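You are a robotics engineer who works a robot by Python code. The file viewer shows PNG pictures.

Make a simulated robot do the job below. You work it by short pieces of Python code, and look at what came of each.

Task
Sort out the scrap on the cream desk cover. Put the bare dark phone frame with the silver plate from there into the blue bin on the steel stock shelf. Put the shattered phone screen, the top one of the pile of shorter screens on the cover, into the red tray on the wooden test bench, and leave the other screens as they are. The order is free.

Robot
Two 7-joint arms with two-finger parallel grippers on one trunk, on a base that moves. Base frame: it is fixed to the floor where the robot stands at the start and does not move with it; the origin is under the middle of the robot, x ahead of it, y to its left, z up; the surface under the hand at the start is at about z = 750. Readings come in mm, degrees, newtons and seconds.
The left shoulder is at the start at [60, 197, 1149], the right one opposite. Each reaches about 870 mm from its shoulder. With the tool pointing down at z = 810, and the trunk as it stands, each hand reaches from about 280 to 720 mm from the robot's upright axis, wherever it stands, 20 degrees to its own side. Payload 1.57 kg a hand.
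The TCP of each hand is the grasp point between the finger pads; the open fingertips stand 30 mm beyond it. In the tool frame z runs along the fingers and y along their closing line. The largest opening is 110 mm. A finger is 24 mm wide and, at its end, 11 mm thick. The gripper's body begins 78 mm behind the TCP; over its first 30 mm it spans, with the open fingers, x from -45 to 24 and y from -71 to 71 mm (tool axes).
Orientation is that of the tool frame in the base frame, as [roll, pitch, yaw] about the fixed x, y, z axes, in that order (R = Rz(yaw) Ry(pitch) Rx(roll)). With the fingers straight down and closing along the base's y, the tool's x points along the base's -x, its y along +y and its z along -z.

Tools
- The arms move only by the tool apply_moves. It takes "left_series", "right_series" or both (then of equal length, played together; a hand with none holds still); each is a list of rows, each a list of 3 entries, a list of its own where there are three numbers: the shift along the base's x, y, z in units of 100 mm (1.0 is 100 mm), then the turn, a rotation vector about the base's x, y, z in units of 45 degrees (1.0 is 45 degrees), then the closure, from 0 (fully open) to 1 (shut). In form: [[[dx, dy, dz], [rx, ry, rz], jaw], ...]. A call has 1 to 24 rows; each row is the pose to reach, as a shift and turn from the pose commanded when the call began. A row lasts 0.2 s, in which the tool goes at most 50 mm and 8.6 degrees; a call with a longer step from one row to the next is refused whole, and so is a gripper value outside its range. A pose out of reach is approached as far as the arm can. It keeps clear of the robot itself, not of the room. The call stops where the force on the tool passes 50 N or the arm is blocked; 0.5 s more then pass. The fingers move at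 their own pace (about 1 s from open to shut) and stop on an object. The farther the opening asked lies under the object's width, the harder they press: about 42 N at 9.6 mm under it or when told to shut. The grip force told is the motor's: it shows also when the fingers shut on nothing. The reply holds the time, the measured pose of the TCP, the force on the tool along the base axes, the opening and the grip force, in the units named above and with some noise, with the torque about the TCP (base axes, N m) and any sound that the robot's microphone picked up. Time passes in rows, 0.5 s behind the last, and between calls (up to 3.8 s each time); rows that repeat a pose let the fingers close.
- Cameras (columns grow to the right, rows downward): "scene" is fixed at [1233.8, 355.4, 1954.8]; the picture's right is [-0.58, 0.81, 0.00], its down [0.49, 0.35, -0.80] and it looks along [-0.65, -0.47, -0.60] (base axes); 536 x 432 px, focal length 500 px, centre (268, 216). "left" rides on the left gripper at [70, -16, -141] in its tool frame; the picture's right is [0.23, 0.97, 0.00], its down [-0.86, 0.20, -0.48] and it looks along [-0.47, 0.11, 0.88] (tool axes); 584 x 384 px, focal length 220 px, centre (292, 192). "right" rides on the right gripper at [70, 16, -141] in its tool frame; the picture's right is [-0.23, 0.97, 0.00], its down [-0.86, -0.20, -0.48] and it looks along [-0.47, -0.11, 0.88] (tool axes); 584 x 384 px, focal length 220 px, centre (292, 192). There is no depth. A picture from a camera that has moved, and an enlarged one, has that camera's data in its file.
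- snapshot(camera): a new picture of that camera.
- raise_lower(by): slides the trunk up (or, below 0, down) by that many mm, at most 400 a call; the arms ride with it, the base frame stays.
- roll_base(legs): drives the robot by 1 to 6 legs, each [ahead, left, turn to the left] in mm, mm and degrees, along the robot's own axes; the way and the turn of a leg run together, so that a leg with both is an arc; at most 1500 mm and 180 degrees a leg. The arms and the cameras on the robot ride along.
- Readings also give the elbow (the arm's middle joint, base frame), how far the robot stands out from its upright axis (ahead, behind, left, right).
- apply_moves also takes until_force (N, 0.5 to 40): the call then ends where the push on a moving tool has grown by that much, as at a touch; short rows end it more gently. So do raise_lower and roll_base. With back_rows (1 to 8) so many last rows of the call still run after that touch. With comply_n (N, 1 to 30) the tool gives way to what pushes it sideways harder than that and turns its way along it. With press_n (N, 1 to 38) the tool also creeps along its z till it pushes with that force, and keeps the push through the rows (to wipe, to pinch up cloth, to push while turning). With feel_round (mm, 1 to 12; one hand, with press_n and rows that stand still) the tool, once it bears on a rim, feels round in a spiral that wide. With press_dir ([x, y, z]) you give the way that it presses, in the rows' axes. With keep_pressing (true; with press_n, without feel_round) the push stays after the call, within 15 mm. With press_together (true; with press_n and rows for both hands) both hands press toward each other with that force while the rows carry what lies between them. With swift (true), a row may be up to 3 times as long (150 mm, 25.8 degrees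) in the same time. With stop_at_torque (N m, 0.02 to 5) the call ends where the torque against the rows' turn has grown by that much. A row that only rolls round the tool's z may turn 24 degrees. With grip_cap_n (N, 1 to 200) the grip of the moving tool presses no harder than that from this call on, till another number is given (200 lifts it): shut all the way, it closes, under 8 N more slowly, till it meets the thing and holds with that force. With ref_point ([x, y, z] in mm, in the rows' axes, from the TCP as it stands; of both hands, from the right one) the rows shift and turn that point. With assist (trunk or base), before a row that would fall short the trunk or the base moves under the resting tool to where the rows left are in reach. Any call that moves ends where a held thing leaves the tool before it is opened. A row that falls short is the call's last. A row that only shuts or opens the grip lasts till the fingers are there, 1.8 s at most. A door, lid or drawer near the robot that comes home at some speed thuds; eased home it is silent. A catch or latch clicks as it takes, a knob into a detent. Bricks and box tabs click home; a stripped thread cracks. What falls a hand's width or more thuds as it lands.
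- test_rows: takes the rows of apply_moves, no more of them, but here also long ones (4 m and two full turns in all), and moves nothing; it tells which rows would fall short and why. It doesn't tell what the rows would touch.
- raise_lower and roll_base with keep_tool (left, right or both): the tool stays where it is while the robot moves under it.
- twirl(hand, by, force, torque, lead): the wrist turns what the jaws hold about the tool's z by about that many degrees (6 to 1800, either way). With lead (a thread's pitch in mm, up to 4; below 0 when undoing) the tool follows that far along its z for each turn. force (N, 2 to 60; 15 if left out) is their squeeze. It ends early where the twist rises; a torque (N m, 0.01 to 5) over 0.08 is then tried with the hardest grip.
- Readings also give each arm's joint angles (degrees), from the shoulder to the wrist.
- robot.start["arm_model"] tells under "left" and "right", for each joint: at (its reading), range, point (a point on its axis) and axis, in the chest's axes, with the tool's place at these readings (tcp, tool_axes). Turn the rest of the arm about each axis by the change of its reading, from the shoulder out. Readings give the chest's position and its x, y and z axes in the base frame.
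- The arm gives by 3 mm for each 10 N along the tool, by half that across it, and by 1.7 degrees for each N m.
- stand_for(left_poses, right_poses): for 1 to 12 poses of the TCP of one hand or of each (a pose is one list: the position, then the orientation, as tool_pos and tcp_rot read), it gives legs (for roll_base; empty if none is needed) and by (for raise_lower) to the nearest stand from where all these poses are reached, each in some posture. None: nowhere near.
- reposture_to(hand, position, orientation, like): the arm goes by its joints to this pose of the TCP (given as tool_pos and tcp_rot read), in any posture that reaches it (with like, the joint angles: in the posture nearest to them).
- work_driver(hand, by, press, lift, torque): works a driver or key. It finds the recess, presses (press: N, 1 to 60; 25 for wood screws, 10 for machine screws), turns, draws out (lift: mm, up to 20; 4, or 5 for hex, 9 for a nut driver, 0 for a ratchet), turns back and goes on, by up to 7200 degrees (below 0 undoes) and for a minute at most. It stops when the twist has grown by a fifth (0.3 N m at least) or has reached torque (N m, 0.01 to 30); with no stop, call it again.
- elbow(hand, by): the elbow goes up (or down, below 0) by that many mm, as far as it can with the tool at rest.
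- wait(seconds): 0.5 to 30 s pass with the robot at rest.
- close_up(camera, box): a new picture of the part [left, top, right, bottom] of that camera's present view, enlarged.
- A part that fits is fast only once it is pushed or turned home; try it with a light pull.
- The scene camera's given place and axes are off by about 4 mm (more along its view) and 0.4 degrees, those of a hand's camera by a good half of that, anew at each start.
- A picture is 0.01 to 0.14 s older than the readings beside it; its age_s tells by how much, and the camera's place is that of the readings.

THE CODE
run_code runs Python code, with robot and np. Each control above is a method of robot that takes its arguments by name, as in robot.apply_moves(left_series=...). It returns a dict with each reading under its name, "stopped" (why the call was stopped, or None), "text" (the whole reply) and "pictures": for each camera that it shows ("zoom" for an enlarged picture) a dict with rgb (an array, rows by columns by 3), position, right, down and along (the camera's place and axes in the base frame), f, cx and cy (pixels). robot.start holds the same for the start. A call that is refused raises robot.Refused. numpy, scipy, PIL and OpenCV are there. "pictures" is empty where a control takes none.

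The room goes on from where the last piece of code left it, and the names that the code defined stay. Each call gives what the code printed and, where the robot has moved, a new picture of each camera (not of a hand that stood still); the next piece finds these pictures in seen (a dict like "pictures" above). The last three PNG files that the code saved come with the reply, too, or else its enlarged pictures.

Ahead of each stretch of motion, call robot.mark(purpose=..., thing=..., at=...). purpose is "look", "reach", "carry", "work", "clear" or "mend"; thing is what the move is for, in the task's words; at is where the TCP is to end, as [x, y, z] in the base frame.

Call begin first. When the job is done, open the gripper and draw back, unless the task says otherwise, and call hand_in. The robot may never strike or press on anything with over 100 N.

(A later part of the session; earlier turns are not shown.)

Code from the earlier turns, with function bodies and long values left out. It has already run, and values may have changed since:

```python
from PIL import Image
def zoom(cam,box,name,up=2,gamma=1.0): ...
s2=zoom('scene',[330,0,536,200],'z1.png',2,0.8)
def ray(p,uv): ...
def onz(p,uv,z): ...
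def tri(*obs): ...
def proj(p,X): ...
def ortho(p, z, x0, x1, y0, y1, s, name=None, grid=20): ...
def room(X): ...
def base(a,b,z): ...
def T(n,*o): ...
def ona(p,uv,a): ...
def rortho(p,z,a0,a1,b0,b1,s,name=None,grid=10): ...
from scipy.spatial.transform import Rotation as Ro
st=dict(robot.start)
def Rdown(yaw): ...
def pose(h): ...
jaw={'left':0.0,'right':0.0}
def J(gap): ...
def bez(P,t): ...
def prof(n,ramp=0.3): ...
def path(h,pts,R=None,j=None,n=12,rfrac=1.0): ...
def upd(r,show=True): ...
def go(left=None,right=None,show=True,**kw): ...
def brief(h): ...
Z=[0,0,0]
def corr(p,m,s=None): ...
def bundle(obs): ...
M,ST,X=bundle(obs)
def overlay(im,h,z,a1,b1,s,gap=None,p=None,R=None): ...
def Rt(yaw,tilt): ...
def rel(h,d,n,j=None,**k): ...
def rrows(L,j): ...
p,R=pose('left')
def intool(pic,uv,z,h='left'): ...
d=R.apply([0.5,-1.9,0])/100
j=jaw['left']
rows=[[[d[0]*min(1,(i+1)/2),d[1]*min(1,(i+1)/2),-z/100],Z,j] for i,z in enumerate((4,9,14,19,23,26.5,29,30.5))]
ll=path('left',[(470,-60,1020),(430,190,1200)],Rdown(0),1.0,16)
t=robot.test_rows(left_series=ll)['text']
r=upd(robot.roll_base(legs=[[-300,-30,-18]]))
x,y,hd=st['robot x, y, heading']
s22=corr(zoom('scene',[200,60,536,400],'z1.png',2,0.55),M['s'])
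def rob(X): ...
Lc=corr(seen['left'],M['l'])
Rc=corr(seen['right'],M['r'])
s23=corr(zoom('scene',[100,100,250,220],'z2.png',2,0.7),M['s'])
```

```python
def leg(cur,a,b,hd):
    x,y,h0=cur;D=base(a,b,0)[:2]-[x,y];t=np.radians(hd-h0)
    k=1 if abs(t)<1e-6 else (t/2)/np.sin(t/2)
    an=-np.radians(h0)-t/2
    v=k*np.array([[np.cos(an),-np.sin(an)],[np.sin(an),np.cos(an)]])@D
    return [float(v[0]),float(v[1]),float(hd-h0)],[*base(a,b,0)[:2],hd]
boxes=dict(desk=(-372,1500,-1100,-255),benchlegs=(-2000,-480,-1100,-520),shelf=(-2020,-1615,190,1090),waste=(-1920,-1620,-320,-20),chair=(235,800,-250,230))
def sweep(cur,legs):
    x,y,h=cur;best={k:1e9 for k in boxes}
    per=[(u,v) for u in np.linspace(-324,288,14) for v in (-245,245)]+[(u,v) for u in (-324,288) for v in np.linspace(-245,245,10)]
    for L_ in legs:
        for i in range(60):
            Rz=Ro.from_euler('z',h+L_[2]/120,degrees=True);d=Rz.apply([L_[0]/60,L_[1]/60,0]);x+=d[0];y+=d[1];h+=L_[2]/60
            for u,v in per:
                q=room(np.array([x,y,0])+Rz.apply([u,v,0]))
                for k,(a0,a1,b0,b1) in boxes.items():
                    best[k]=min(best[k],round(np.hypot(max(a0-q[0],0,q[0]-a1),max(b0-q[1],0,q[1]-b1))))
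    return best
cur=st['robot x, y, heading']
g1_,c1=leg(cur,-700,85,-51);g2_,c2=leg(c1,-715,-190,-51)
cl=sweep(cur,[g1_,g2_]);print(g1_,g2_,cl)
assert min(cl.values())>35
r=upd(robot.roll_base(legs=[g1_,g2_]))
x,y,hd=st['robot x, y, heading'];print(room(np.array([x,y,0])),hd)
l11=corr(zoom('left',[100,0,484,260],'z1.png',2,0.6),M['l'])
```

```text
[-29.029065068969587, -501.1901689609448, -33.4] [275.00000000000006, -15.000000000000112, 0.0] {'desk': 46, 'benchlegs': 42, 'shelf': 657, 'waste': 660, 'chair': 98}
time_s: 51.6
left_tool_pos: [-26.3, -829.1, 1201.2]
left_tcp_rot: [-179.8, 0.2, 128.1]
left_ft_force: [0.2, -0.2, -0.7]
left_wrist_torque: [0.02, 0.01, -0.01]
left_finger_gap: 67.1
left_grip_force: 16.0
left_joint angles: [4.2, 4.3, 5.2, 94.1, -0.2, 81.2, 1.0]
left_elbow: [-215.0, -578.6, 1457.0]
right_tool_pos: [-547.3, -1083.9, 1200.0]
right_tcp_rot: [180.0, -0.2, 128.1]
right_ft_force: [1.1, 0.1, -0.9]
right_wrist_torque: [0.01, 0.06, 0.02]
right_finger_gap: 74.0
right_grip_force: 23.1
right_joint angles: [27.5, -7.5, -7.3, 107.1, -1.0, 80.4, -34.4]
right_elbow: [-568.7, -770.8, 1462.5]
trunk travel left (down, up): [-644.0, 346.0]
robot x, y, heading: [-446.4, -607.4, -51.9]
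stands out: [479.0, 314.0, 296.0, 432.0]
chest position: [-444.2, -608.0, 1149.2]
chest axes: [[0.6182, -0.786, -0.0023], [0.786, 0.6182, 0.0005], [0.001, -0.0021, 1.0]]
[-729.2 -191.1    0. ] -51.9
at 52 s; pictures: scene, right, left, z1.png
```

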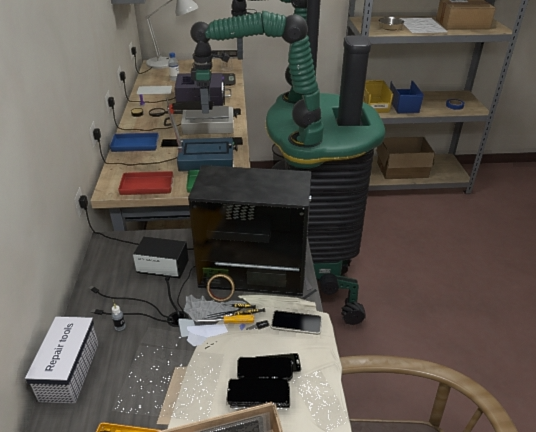

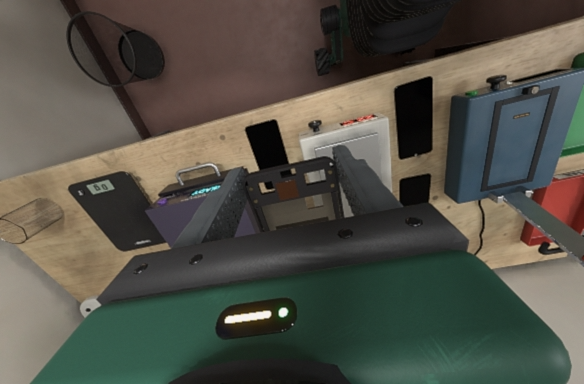

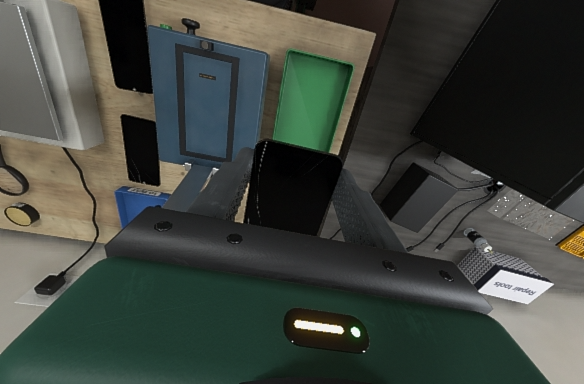

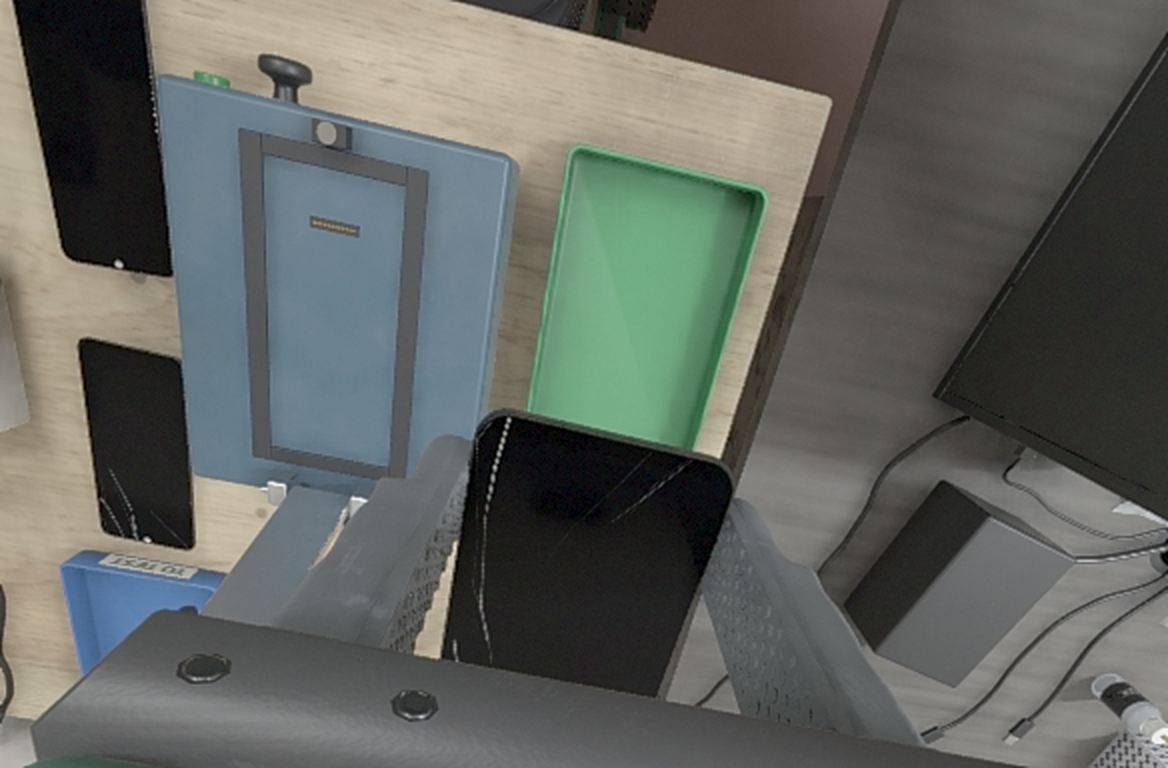

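```python
for a,b in zip([(597,392),(608,310),(920,301),(921,383),(443,309),(497,383)],[(405,478),(253,456),(238,129),(429,171),(147,539),(260,512)]): T('pt',(s23,a),(l11,b))
T('green corner',(s23,(630,508)),(l11,(530,405)))
s25=corr(zoom('scene',[335,60,505,205],'z1.png',2,0.7),M['s'])
r13=corr(zoom('right',[480,150,584,270],'z2.png',2,0.6),M['r'])
s26=corr(zoom('scene',[100,20,280,205],'z3.png',2,0.7),M['s'])
for z in (858,862):
    B=onz(s23,(300,678),z);Tp=ona(s23,(300,639),room(B)[0]);print(room(B),room(Tp))
    print([room(onz(s23,uv,Tp[2])) for uv in [(160,641),(485,632),(190,523),(505,513),(150,585),(514,570)]])
p,R=pose('left');print(proj(s26,p+R.apply([0,44,30])),proj(s26,p+R.apply([-128,20,17])))
```

```text
pt [ -36.1 -983.   923.4] room [-646.6 -741.2  923.4] [1.4 1.4]
pt [ -111.7 -1048.4   924.1] room [-746.6 -744.5  924.1] [0.8 0.8]
pt [-232.2 -905.9  922.8] room [-750.6 -557.9  922.8] [1.7 1.7]
pt [-153.7 -840.   924. ] room [-648.1 -556.1  924. ] [1.2 1.2]
pt [ -125.2 -1210.3   866.9] room [-859.  -861.8  866.9] [0.1 0.1]
pt [  -82.9 -1121.8   862.4] room [-770.4 -819.6  862.4] [0.3 0.3]
green corner [  -3.5 -907.5  883.9] room [-573.8 -703.   883.9] [19.1 19.1]
[-456.2 -895.   858. ] [-456.2 -891.3  883.4]
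[array([-458. , -966.6,  883.4]), array([-458.2, -792. ,  883.4]), array([-579.5, -971. ,  883.4]), array([-581.6, -793.5,  883.4]), array([-514.8, -982. ,  883.4]), array([-520.5, -782.4,  883.4])]
[-450.3 -893.6  862. ] [-450.3 -889.9  887.3]
[array([-452. , -964.9,  887.3]), array([-452.2, -791. ,  887.3]), array([-573.1, -969.3,  887.3]), array([-575.2, -792.4,  887.3]), array([-508.7, -980.3,  887.3]), array([-514.3, -781.4,  887.3])]
[607.6 440.4] [443.3 413.2]
at 52 s; pictures: z1.png, z2.png, z3.png
```

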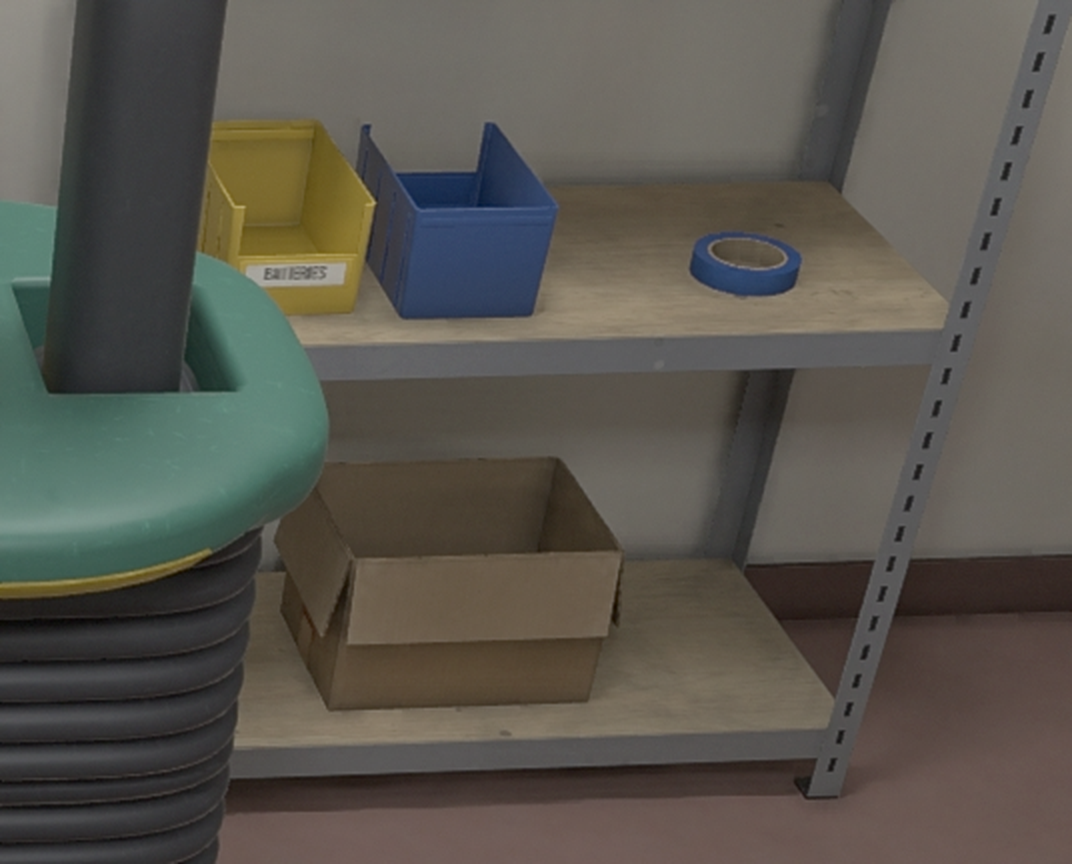

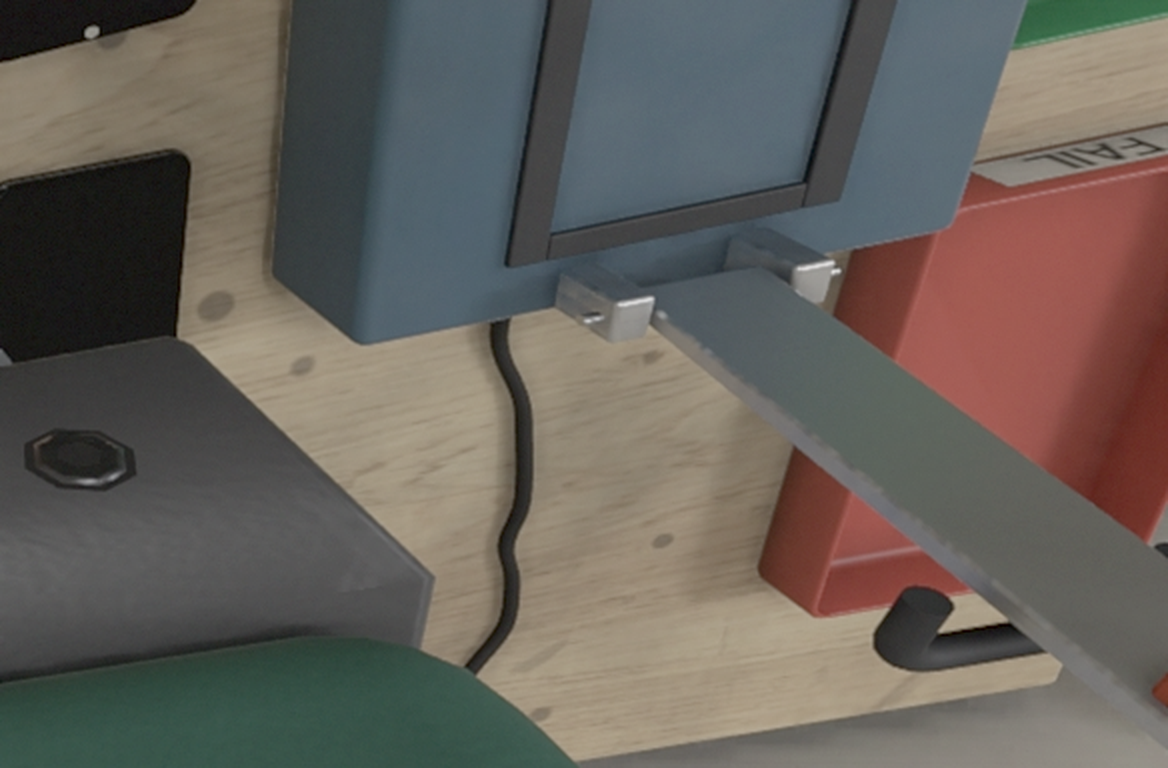

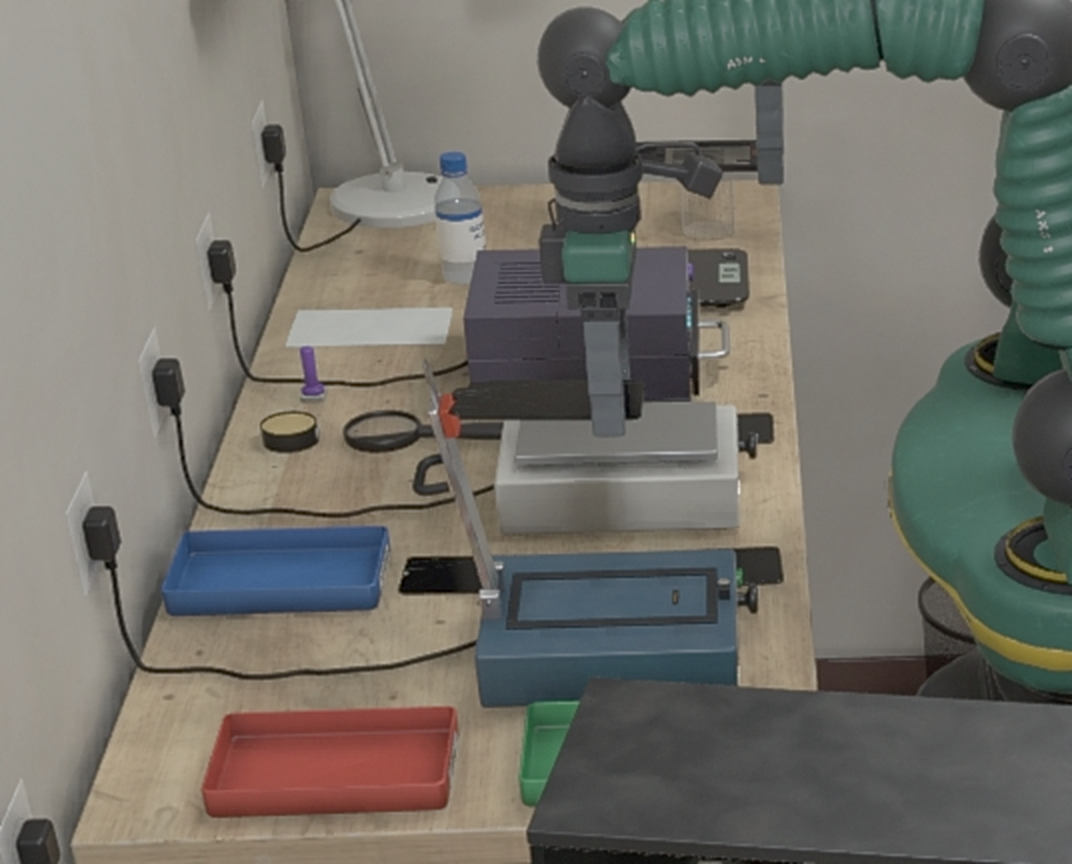

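```python
tg=base(-513,-824,932)
Rp=Rt(-51,-3.5)
ll=path('left',[base(-513,-790,1130),tg+[0,0,90],tg],Rp,1.0,13)
t=robot.test_rows(left_series=ll+[[(np.array(ll[-1][0])+[0,0,-.45]).tolist(),ll[-1][1],1.0]])['text'];print(t)
assert 'every row' in t
r=go(left=ll,show=False);brief('left');print(room(pose('left')[0]))
l12=corr(zoom('left',[130,30,450,240],'z1.png',2,0.6),M['l'])
s27=corr(zoom('scene',[105,140,195,210],'z2.png',2,0.7),M['s'])
Image.fromarray(overlay(rortho(l12,886,-600,-430,-900,-740,5),'left',0,-430,-740,5)).save('z3.png')
```

```text
every row is in reach
{'stopped': None, 'time_s': 54.7, 'left_tool_pos': [119.8, -962.4, 933.0], 'left_tcp_rot': [179.8, -3.2, 129.0], 'left_ft_force': [1.6, 0.7, -0.8], 'left_wrist_torque': [0.01, 0.03, -0.01], 'left_finger_gap': 67.1, 'left_grip_force': 15.5}
[-512.6 -823.3  933. ]
at 55 s; pictures: scene, left, z1.png, z2.png, z3.png
```

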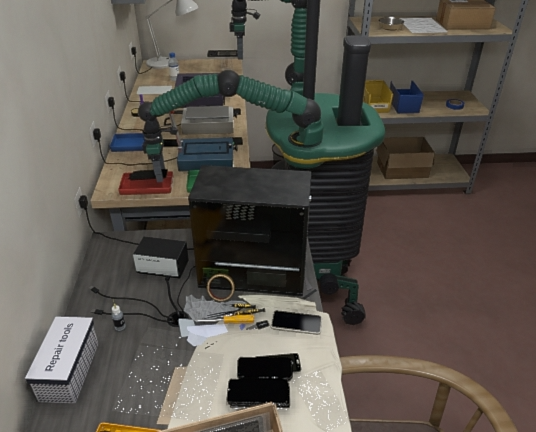

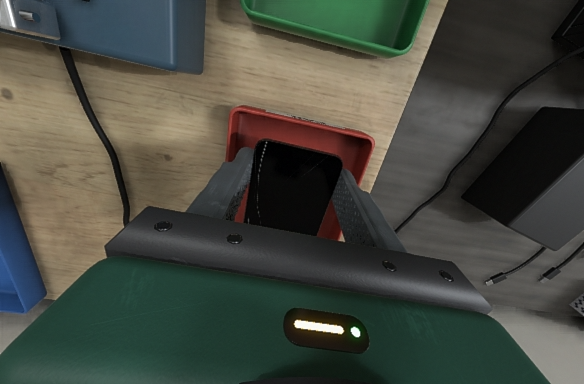

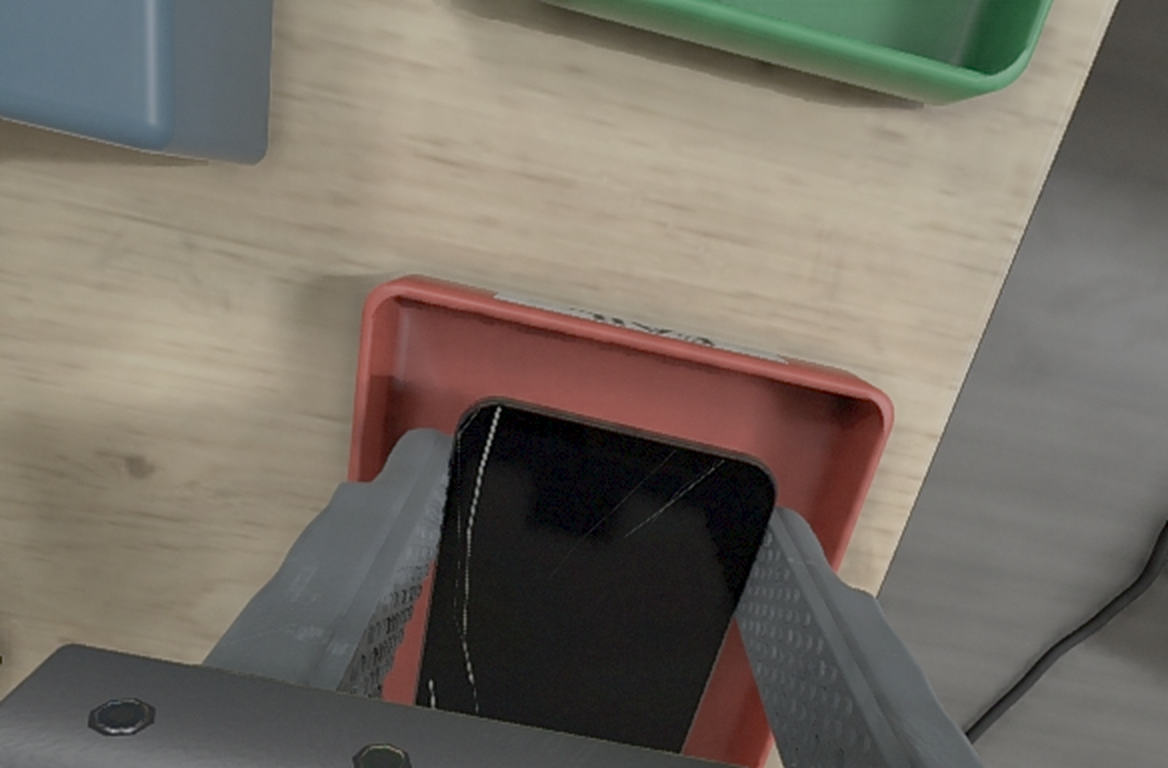

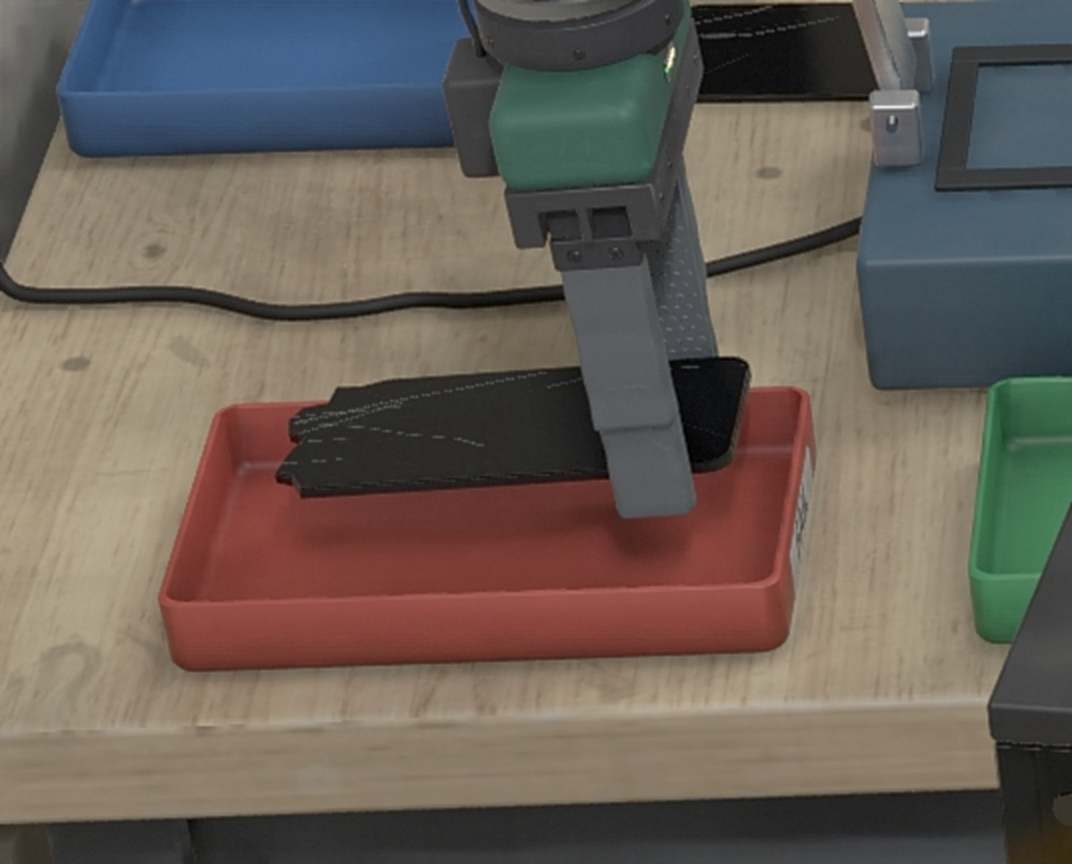

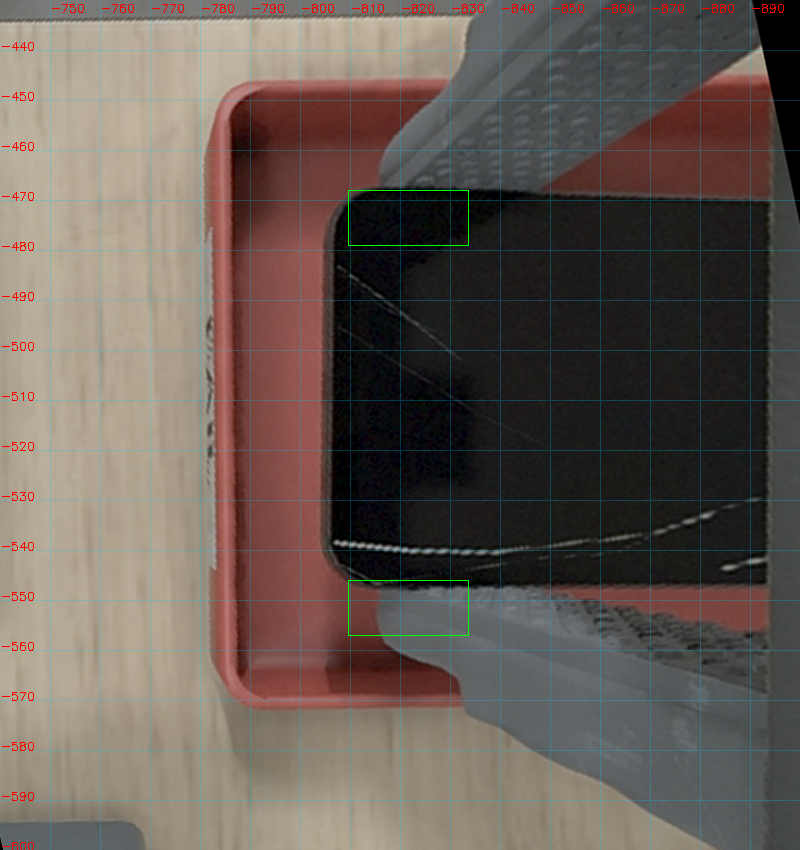

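```python
r=go(left=rel('left',base(2,-5,-31),5),show=False);brief('left')
r=go(left=[[[0,0,-0.012*(i+1)],Z,1.0] for i in range(14)],until_force=2.0,show=False);brief('left')
s28=corr(zoom('scene',[105,140,195,210],'z2.png',2,0.7),M['s'])
```

```text
{'stopped': None, 'time_s': 56.3, 'left_tool_pos': [123.6, -965.8, 901.6], 'left_tcp_rot': [179.8, -3.2, 129.0], 'left_ft_force': [-0.2, -0.1, -0.1], 'left_wrist_torque': [0.03, -0.01, 0.01], 'left_finger_gap': 67.1, 'left_grip_force': 15.9}
{'stopped': "stopped in row 7 (left hand): the force on the tool changed by as much as was asked; the commanded pose now lies on the row's line, as far along as the tool got", 'time_s': 58.1, 'left_tool_pos': [124.5, -965.0, 894.8], 'left_tcp_rot': [179.8, -3.2, 129.0], 'left_ft_force': [0.4, 0.5, -0.1], 'left_wrist_torque': [-0.03, 0.06, 0.0], 'left_finger_gap': 67.1, 'left_grip_force': 15.9}
at 58 s; pictures: scene, left, z2.png
```

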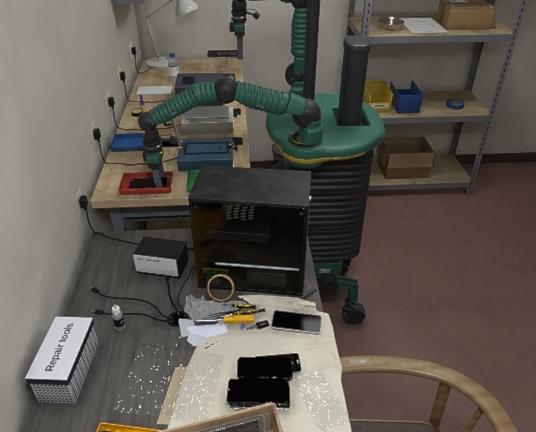

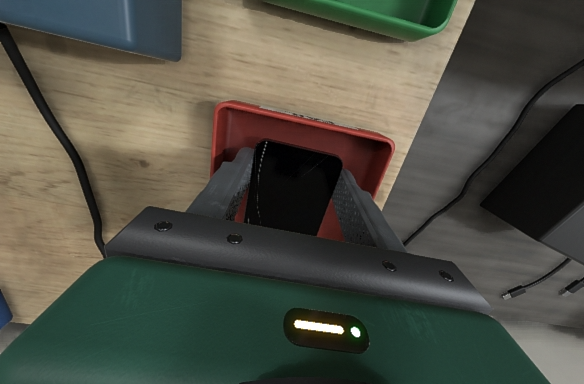

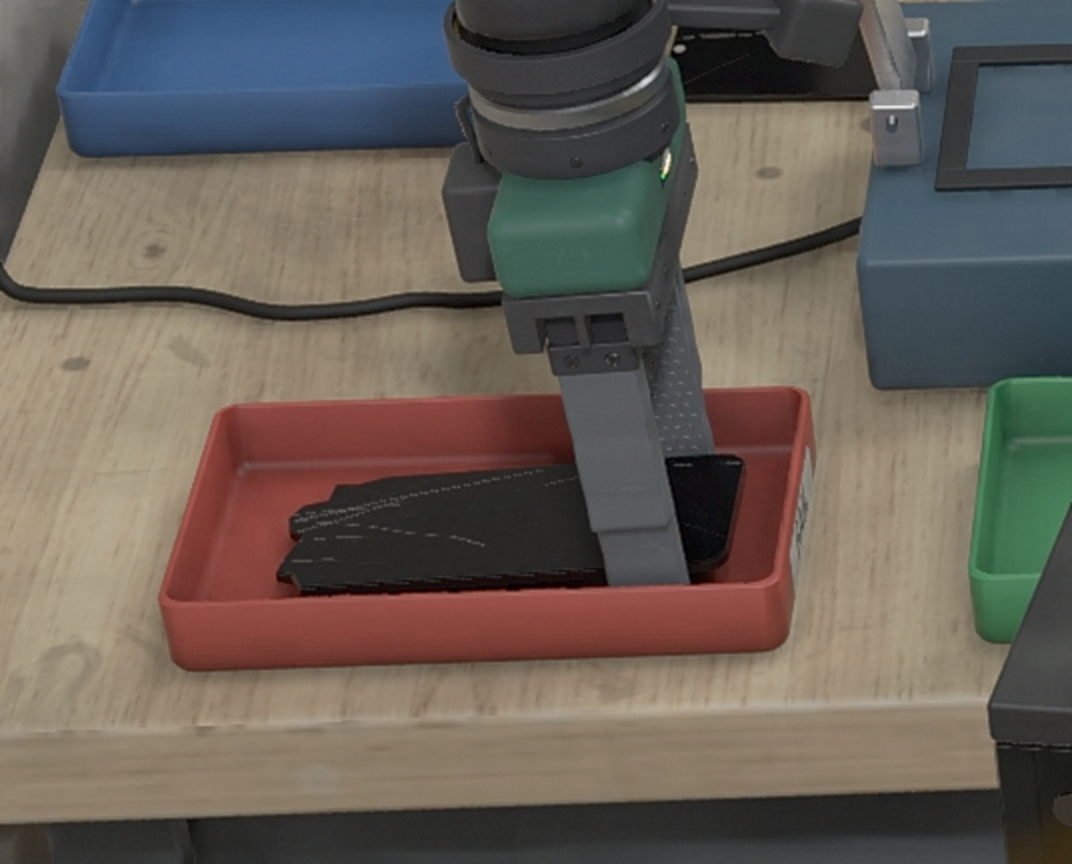

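```python
def fromrob(v):
    x,y,hd=st['robot x, y, heading'];return Ro.from_euler('z',hd,degrees=True).apply(v)+[x,y,0]
tk=fromrob([310,260,1190])
robot.mark(purpose='clear',thing='shattered phone screen',at=tk.tolist())
r=go(left=[[[0,0,0.008],Z,J(82)],[[0,0,0.012],Z,J(82)]],show=False);brief('left')
assert st['left_finger_gap']>72
p=pose('left')[0]
ll=path('left',[p+[0,0,170],tk+base(-20,-170,-20),tk],Rdown(st['robot x, y, heading'][2]),J(82),16)
t=robot.test_rows(left_series=ll)['text'];print(t)
assert 'every row' in t
r=go(left=ll)
s29=corr(zoom('scene',[105,140,195,210],'z2.png',2,0.7),M['s'])
af=room(onz(s25,(825,798),0));print('leg',af);af=af[0]-3
F=ona(s25,(600,338),af);zs=F[2];print('board',room(F))
Bn=onz(s25,(465,317),zs);an=room(Bn)[0];Bt=ona(s25,(485,209),an);zt=Bt[2]
print(room(Bn),room(Bt),[room(onz(s25,uv,zt)) for uv in [(415,210),(558,207),(361,126),(496,123)]])
print('upper beam',room(ona(corr(s2,M['s']),(560,186),af)),room(ona(corr(s2,M['s']),(560,155),af)))
```

```text
{'stopped': None, 'time_s': 59.1, 'left_tool_pos': [124.6, -964.7, 895.6], 'left_tcp_rot': [179.7, -3.3, 129.0], 'left_ft_force': [-0.1, 0.1, 0.6], 'left_wrist_torque': [-0.02, -0.03, 0.04], 'left_finger_gap': 82.1, 'left_grip_force': 0.0}
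every row is in reach
time_s: 63.2
left_tool_pos: [-52.0, -691.9, 1191.1]
left_tcp_rot: [-179.5, 0.0, 128.1]
left_ft_force: [-1.2, 0.1, -0.1]
left_wrist_torque: [0.03, 0.01, -0.01]
left_finger_gap: 82.1
left_grip_force: 0.1
left_joint angles: [12.1, -16.4, -1.4, 117.1, 0.1, 79.5, -13.6]
left_elbow: [-293.6, -497.1, 1455.7]
right_tool_pos: [-550.1, -1082.5, 1201.0]
right_tcp_rot: [180.0, -0.1, 128.1]
right_ft_force: [-0.7, 0.6, -0.1]
right_wrist_torque: [0.0, 0.01, 0.01]
right_finger_gap: 74.0
right_grip_force: 23.2
right_joint angles: [27.5, -7.5, -7.2, 107.0, -1.0, 80.4, -34.4]
right_elbow: [-568.2, -771.4, 1462.0]
left joints allow a turn about the tool's z of: [160.0, -190.0]
trunk travel left (down, up): [-644.0, 346.0]
robot x, y, heading: [-446.4, -607.3, -51.9]
stands out: [361.0, 314.0, 314.0, 432.0]
chest position: [-444.8, -607.0, 1148.6]
chest axes: [[0.6182, -0.786, -0.0008], [0.786, 0.6182, 0.0004], [0.0002, -0.0009, 1.0]]
leg [-1629.7  1072.9     0. ]
board [-1632.7   685.    593.8]
[-1689.7   557.3   593.8] [-1689.7   557.3   715.1] [array([-1690.5,   483.7,   715.1]), array([-1691.3,   634.9,   715.1]), array([-1919.7,   485.6,   715.1]), array([-1921.6,   636.9,   715.1])]
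upper beam [-1632.7   515.2  1052.9] [-1632.7   507.8  1093.1]
at 63 s; pictures: scene, left, z2.png
```

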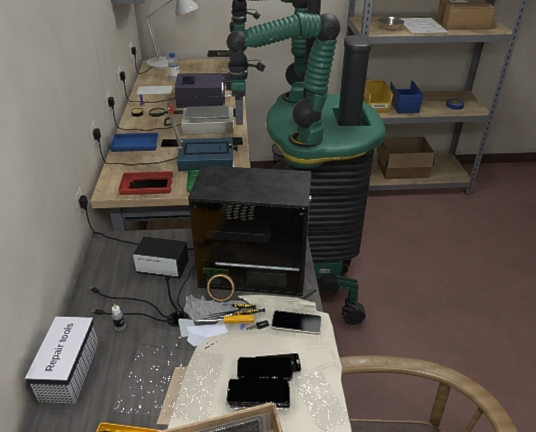

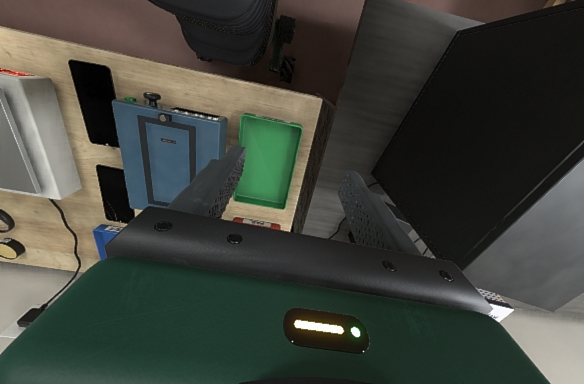

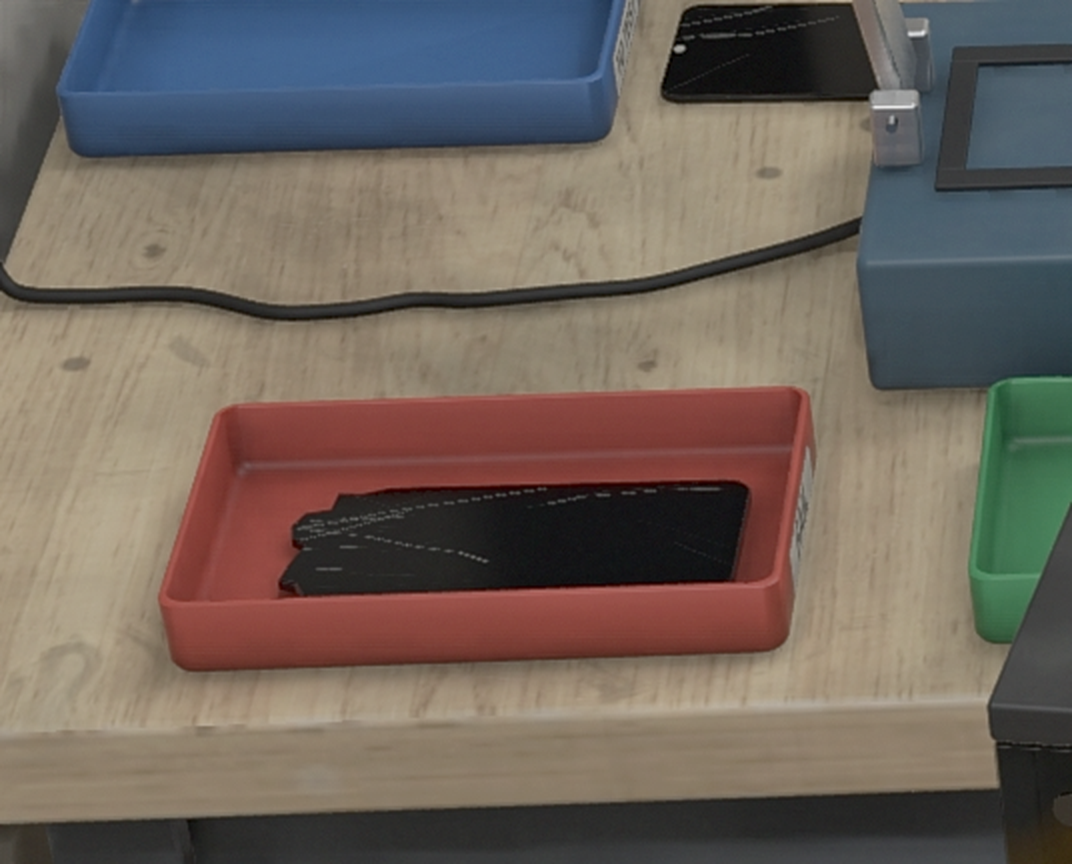

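```python
cur=st['robot x, y, heading']
g1_,c1=leg(cur,-770,-50,cur[2]);g2_,c2=leg(c1,-1135,205,-141)
cl=sweep(cur,[g1_,g2_]);print(g1_,g2_,cl)
assert min(cl.values())>30
robot.mark(purpose='carry',thing='bare dark phone frame with the silver plate',at=base(-1738,560,628).tolist())
r=upd(robot.roll_base(legs=[g1_,g2_]))
x,y,hd=st['robot x, y, heading'];print(room(np.array([x,y,0])),hd)
p,R=pose('right');print(room(p),room(p+R.apply([-147,0,17])))
r14=corr(zoom('right',[100,20,484,270],'z1.png',2,0.6),M['r'])
l13=corr(zoom('left',[300,100,584,384],'z2.png',2,0.6),M['l'])
```

```text
[-140.37235822010513, -43.10596036877003, 0.0] [90.02322009096932, -485.21658947344065, -89.1] {'desk': 114, 'benchlegs': 40, 'shelf': 162, 'waste': 200, 'chair': 715}
time_s: 68.2
left_tool_pos: [-764.7, -1013.2, 1190.0]
left_tcp_rot: [-179.4, -0.1, 66.4]
left_ft_force: [0.8, -0.2, 0.4]
left_wrist_torque: [0.03, -0.02, 0.01]
left_finger_gap: 82.1
left_grip_force: 0.0
left_joint angles: [12.0, -16.5, -1.2, 117.1, 0.2, 79.4, -13.3]
left_elbow: [-708.2, -707.0, 1455.5]
right_tool_pos: [-1344.6, -759.4, 1201.8]
right_tcp_rot: [179.6, 0.0, 67.1]
right_ft_force: [0.1, -0.7, -0.1]
right_wrist_torque: [-0.04, 0.03, 0.01]
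right_finger_gap: 25.4
right_grip_force: 0.0
right_joint angles: [27.6, -7.3, -7.7, 106.9, -0.6, 80.5, -35.7]
right_elbow: [-1082.0, -598.2, 1462.2]
trunk travel left (down, up): [-644.0, 346.0]
robot x, y, heading: [-875.1, -625.9, -113.4]
stands out: [360.0, 322.0, 314.0, 433.0]
chest position: [-875.5, -626.9, 1148.3]
chest axes: [[-0.3982, -0.9173, -0.0008], [0.9173, -0.3982, -0.0006], [0.0002, -0.0009, 1.0]]
heard: thud, thud
stopped in leg 2: the held thing left the tool; the commanded pose is now the measured one
[-1074.     64.3     0. ] -113.4
[-1522.9   256.   1201.8] [-1652.5   186.7  1184.8]
at 69 s; pictures: scene, right, left, z1.png, z2.png
```

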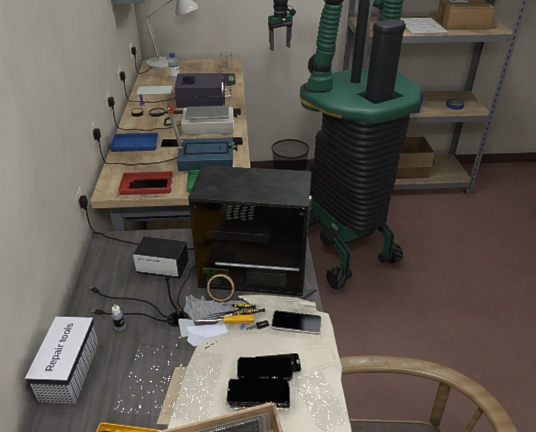

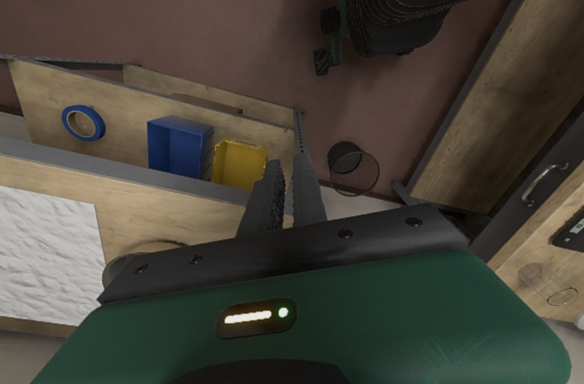

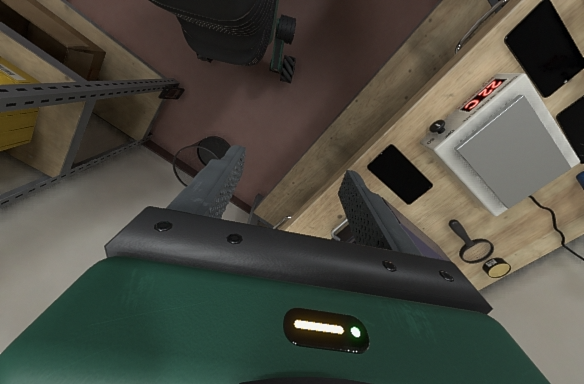

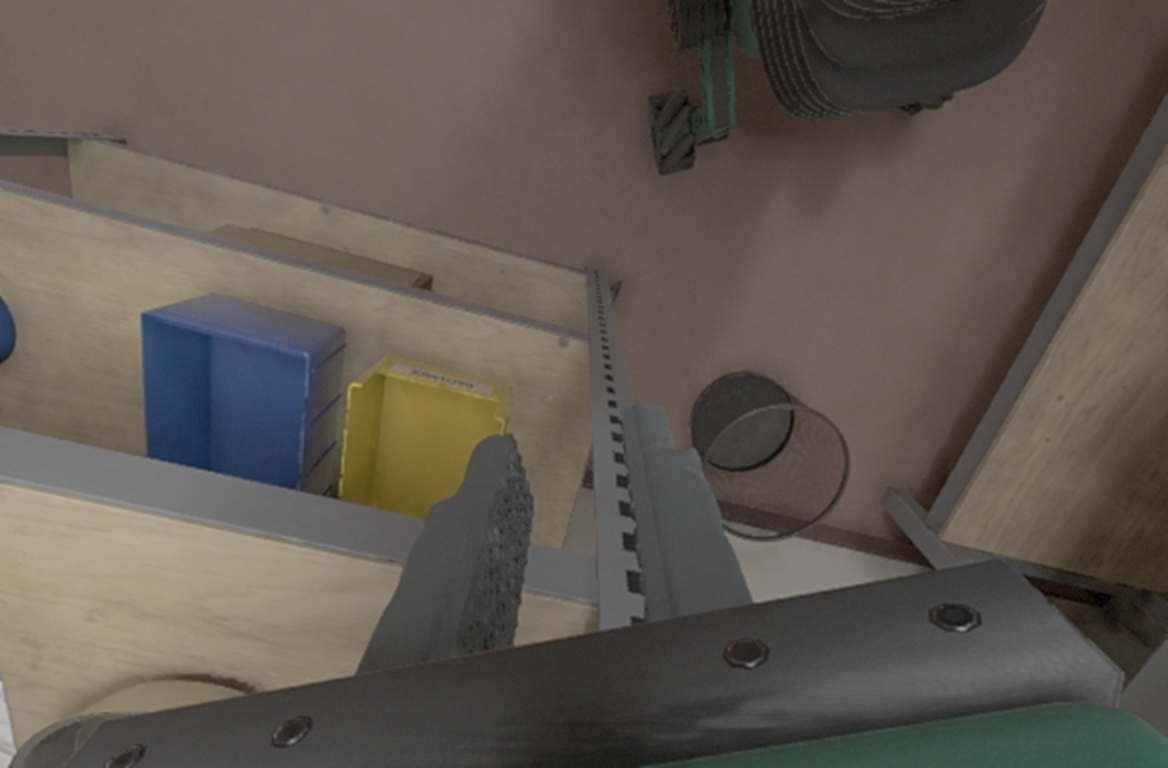

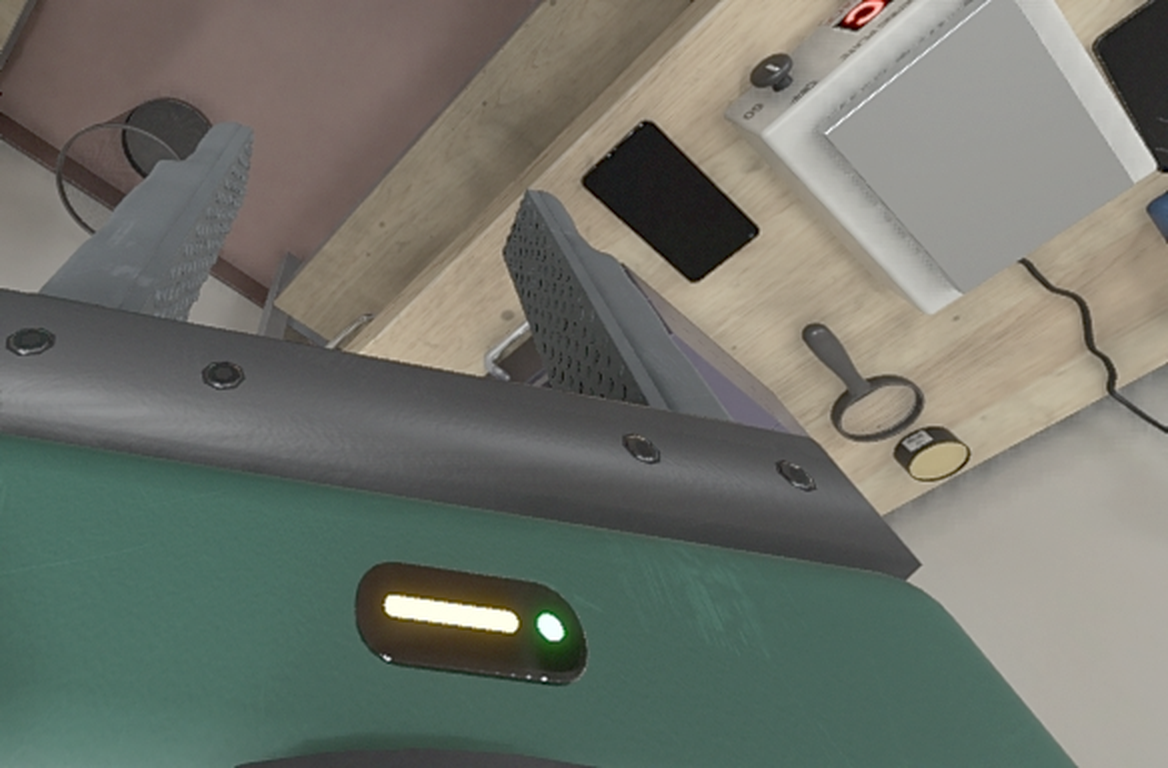

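```python
r15=corr(zoom('right',[220,70,420,210],'z1.png',2,0.5),M['r'])
l14=corr(zoom('left',[0,20,300,230],'z2.png',2,0.5),M['l'])
s30=corr(zoom('scene',[240,0,480,220],'z3.png',2,0.55),M['s'])
```

```text
at 69 s; pictures: z1.png, z2.png, z3.png
```

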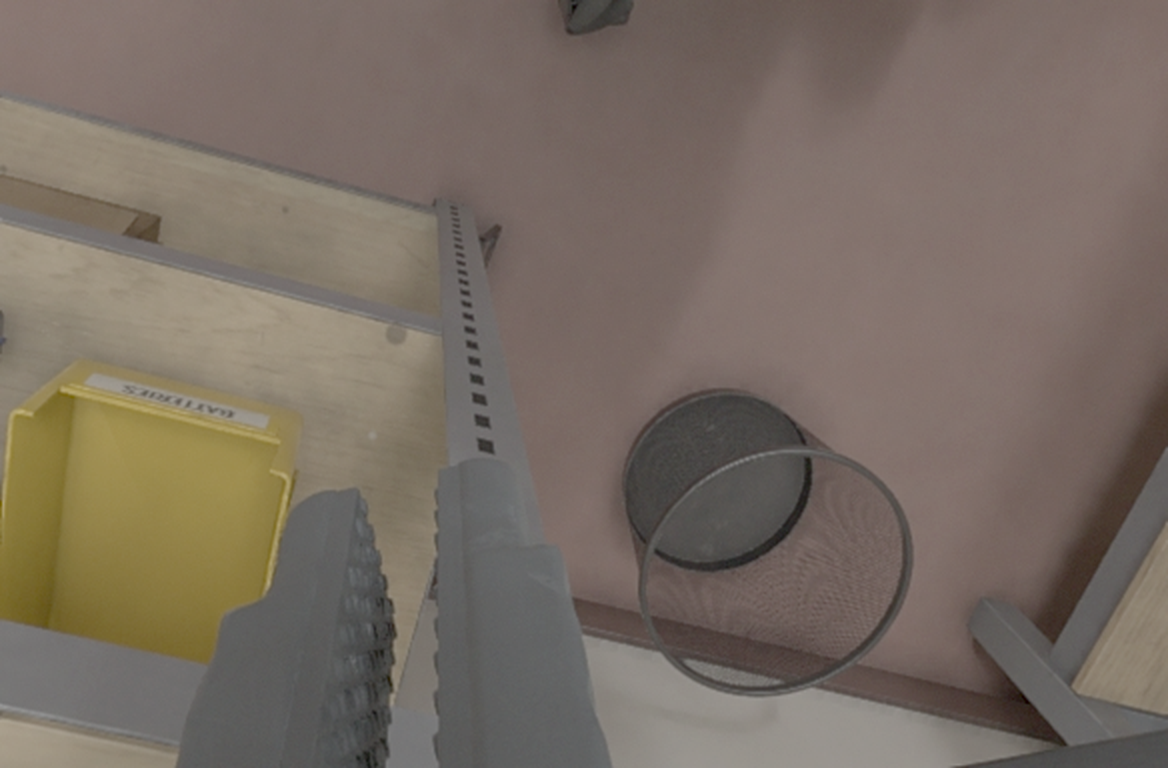

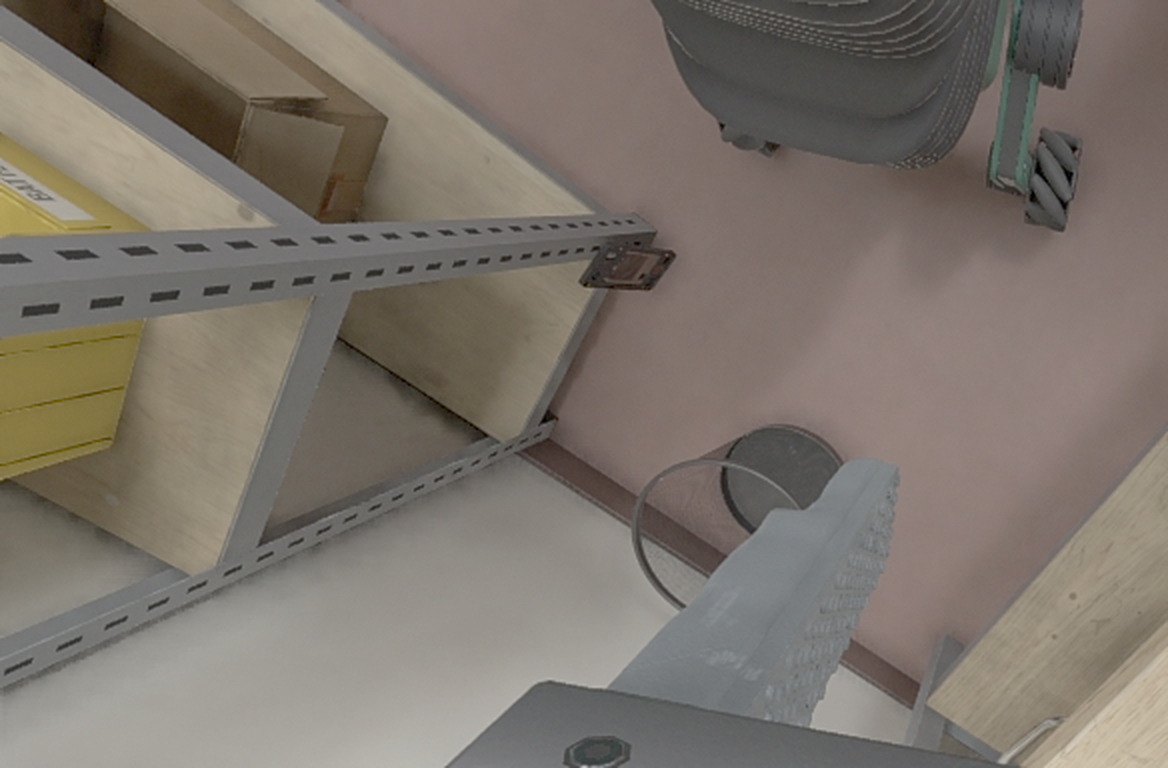

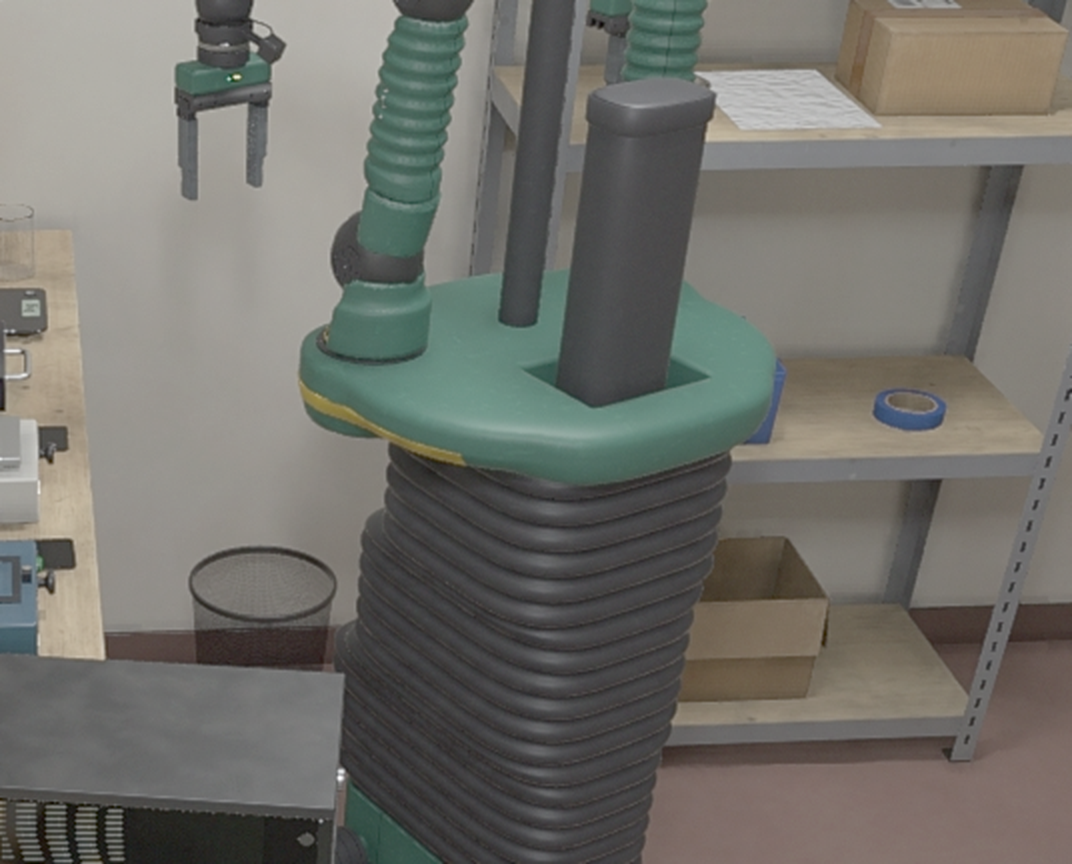

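```python
l15=corr(zoom('left',[148,74,198,108],'z1.png',2,0.5),M['l'])
r16=corr(zoom('right',[278,98,326,132],'z2.png',2,0.5),M['r'])
l16=corr(zoom('left',[110,50,260,200],'z3.png',2,0.5),M['l'])
print(room(l15['position']),room(r16['position']))
```

```text
[-1179.5  -257.6  1330.6] [-1453.8   274.   1343.7]
at 69 s; pictures: z1.png, z2.png, z3.png
```

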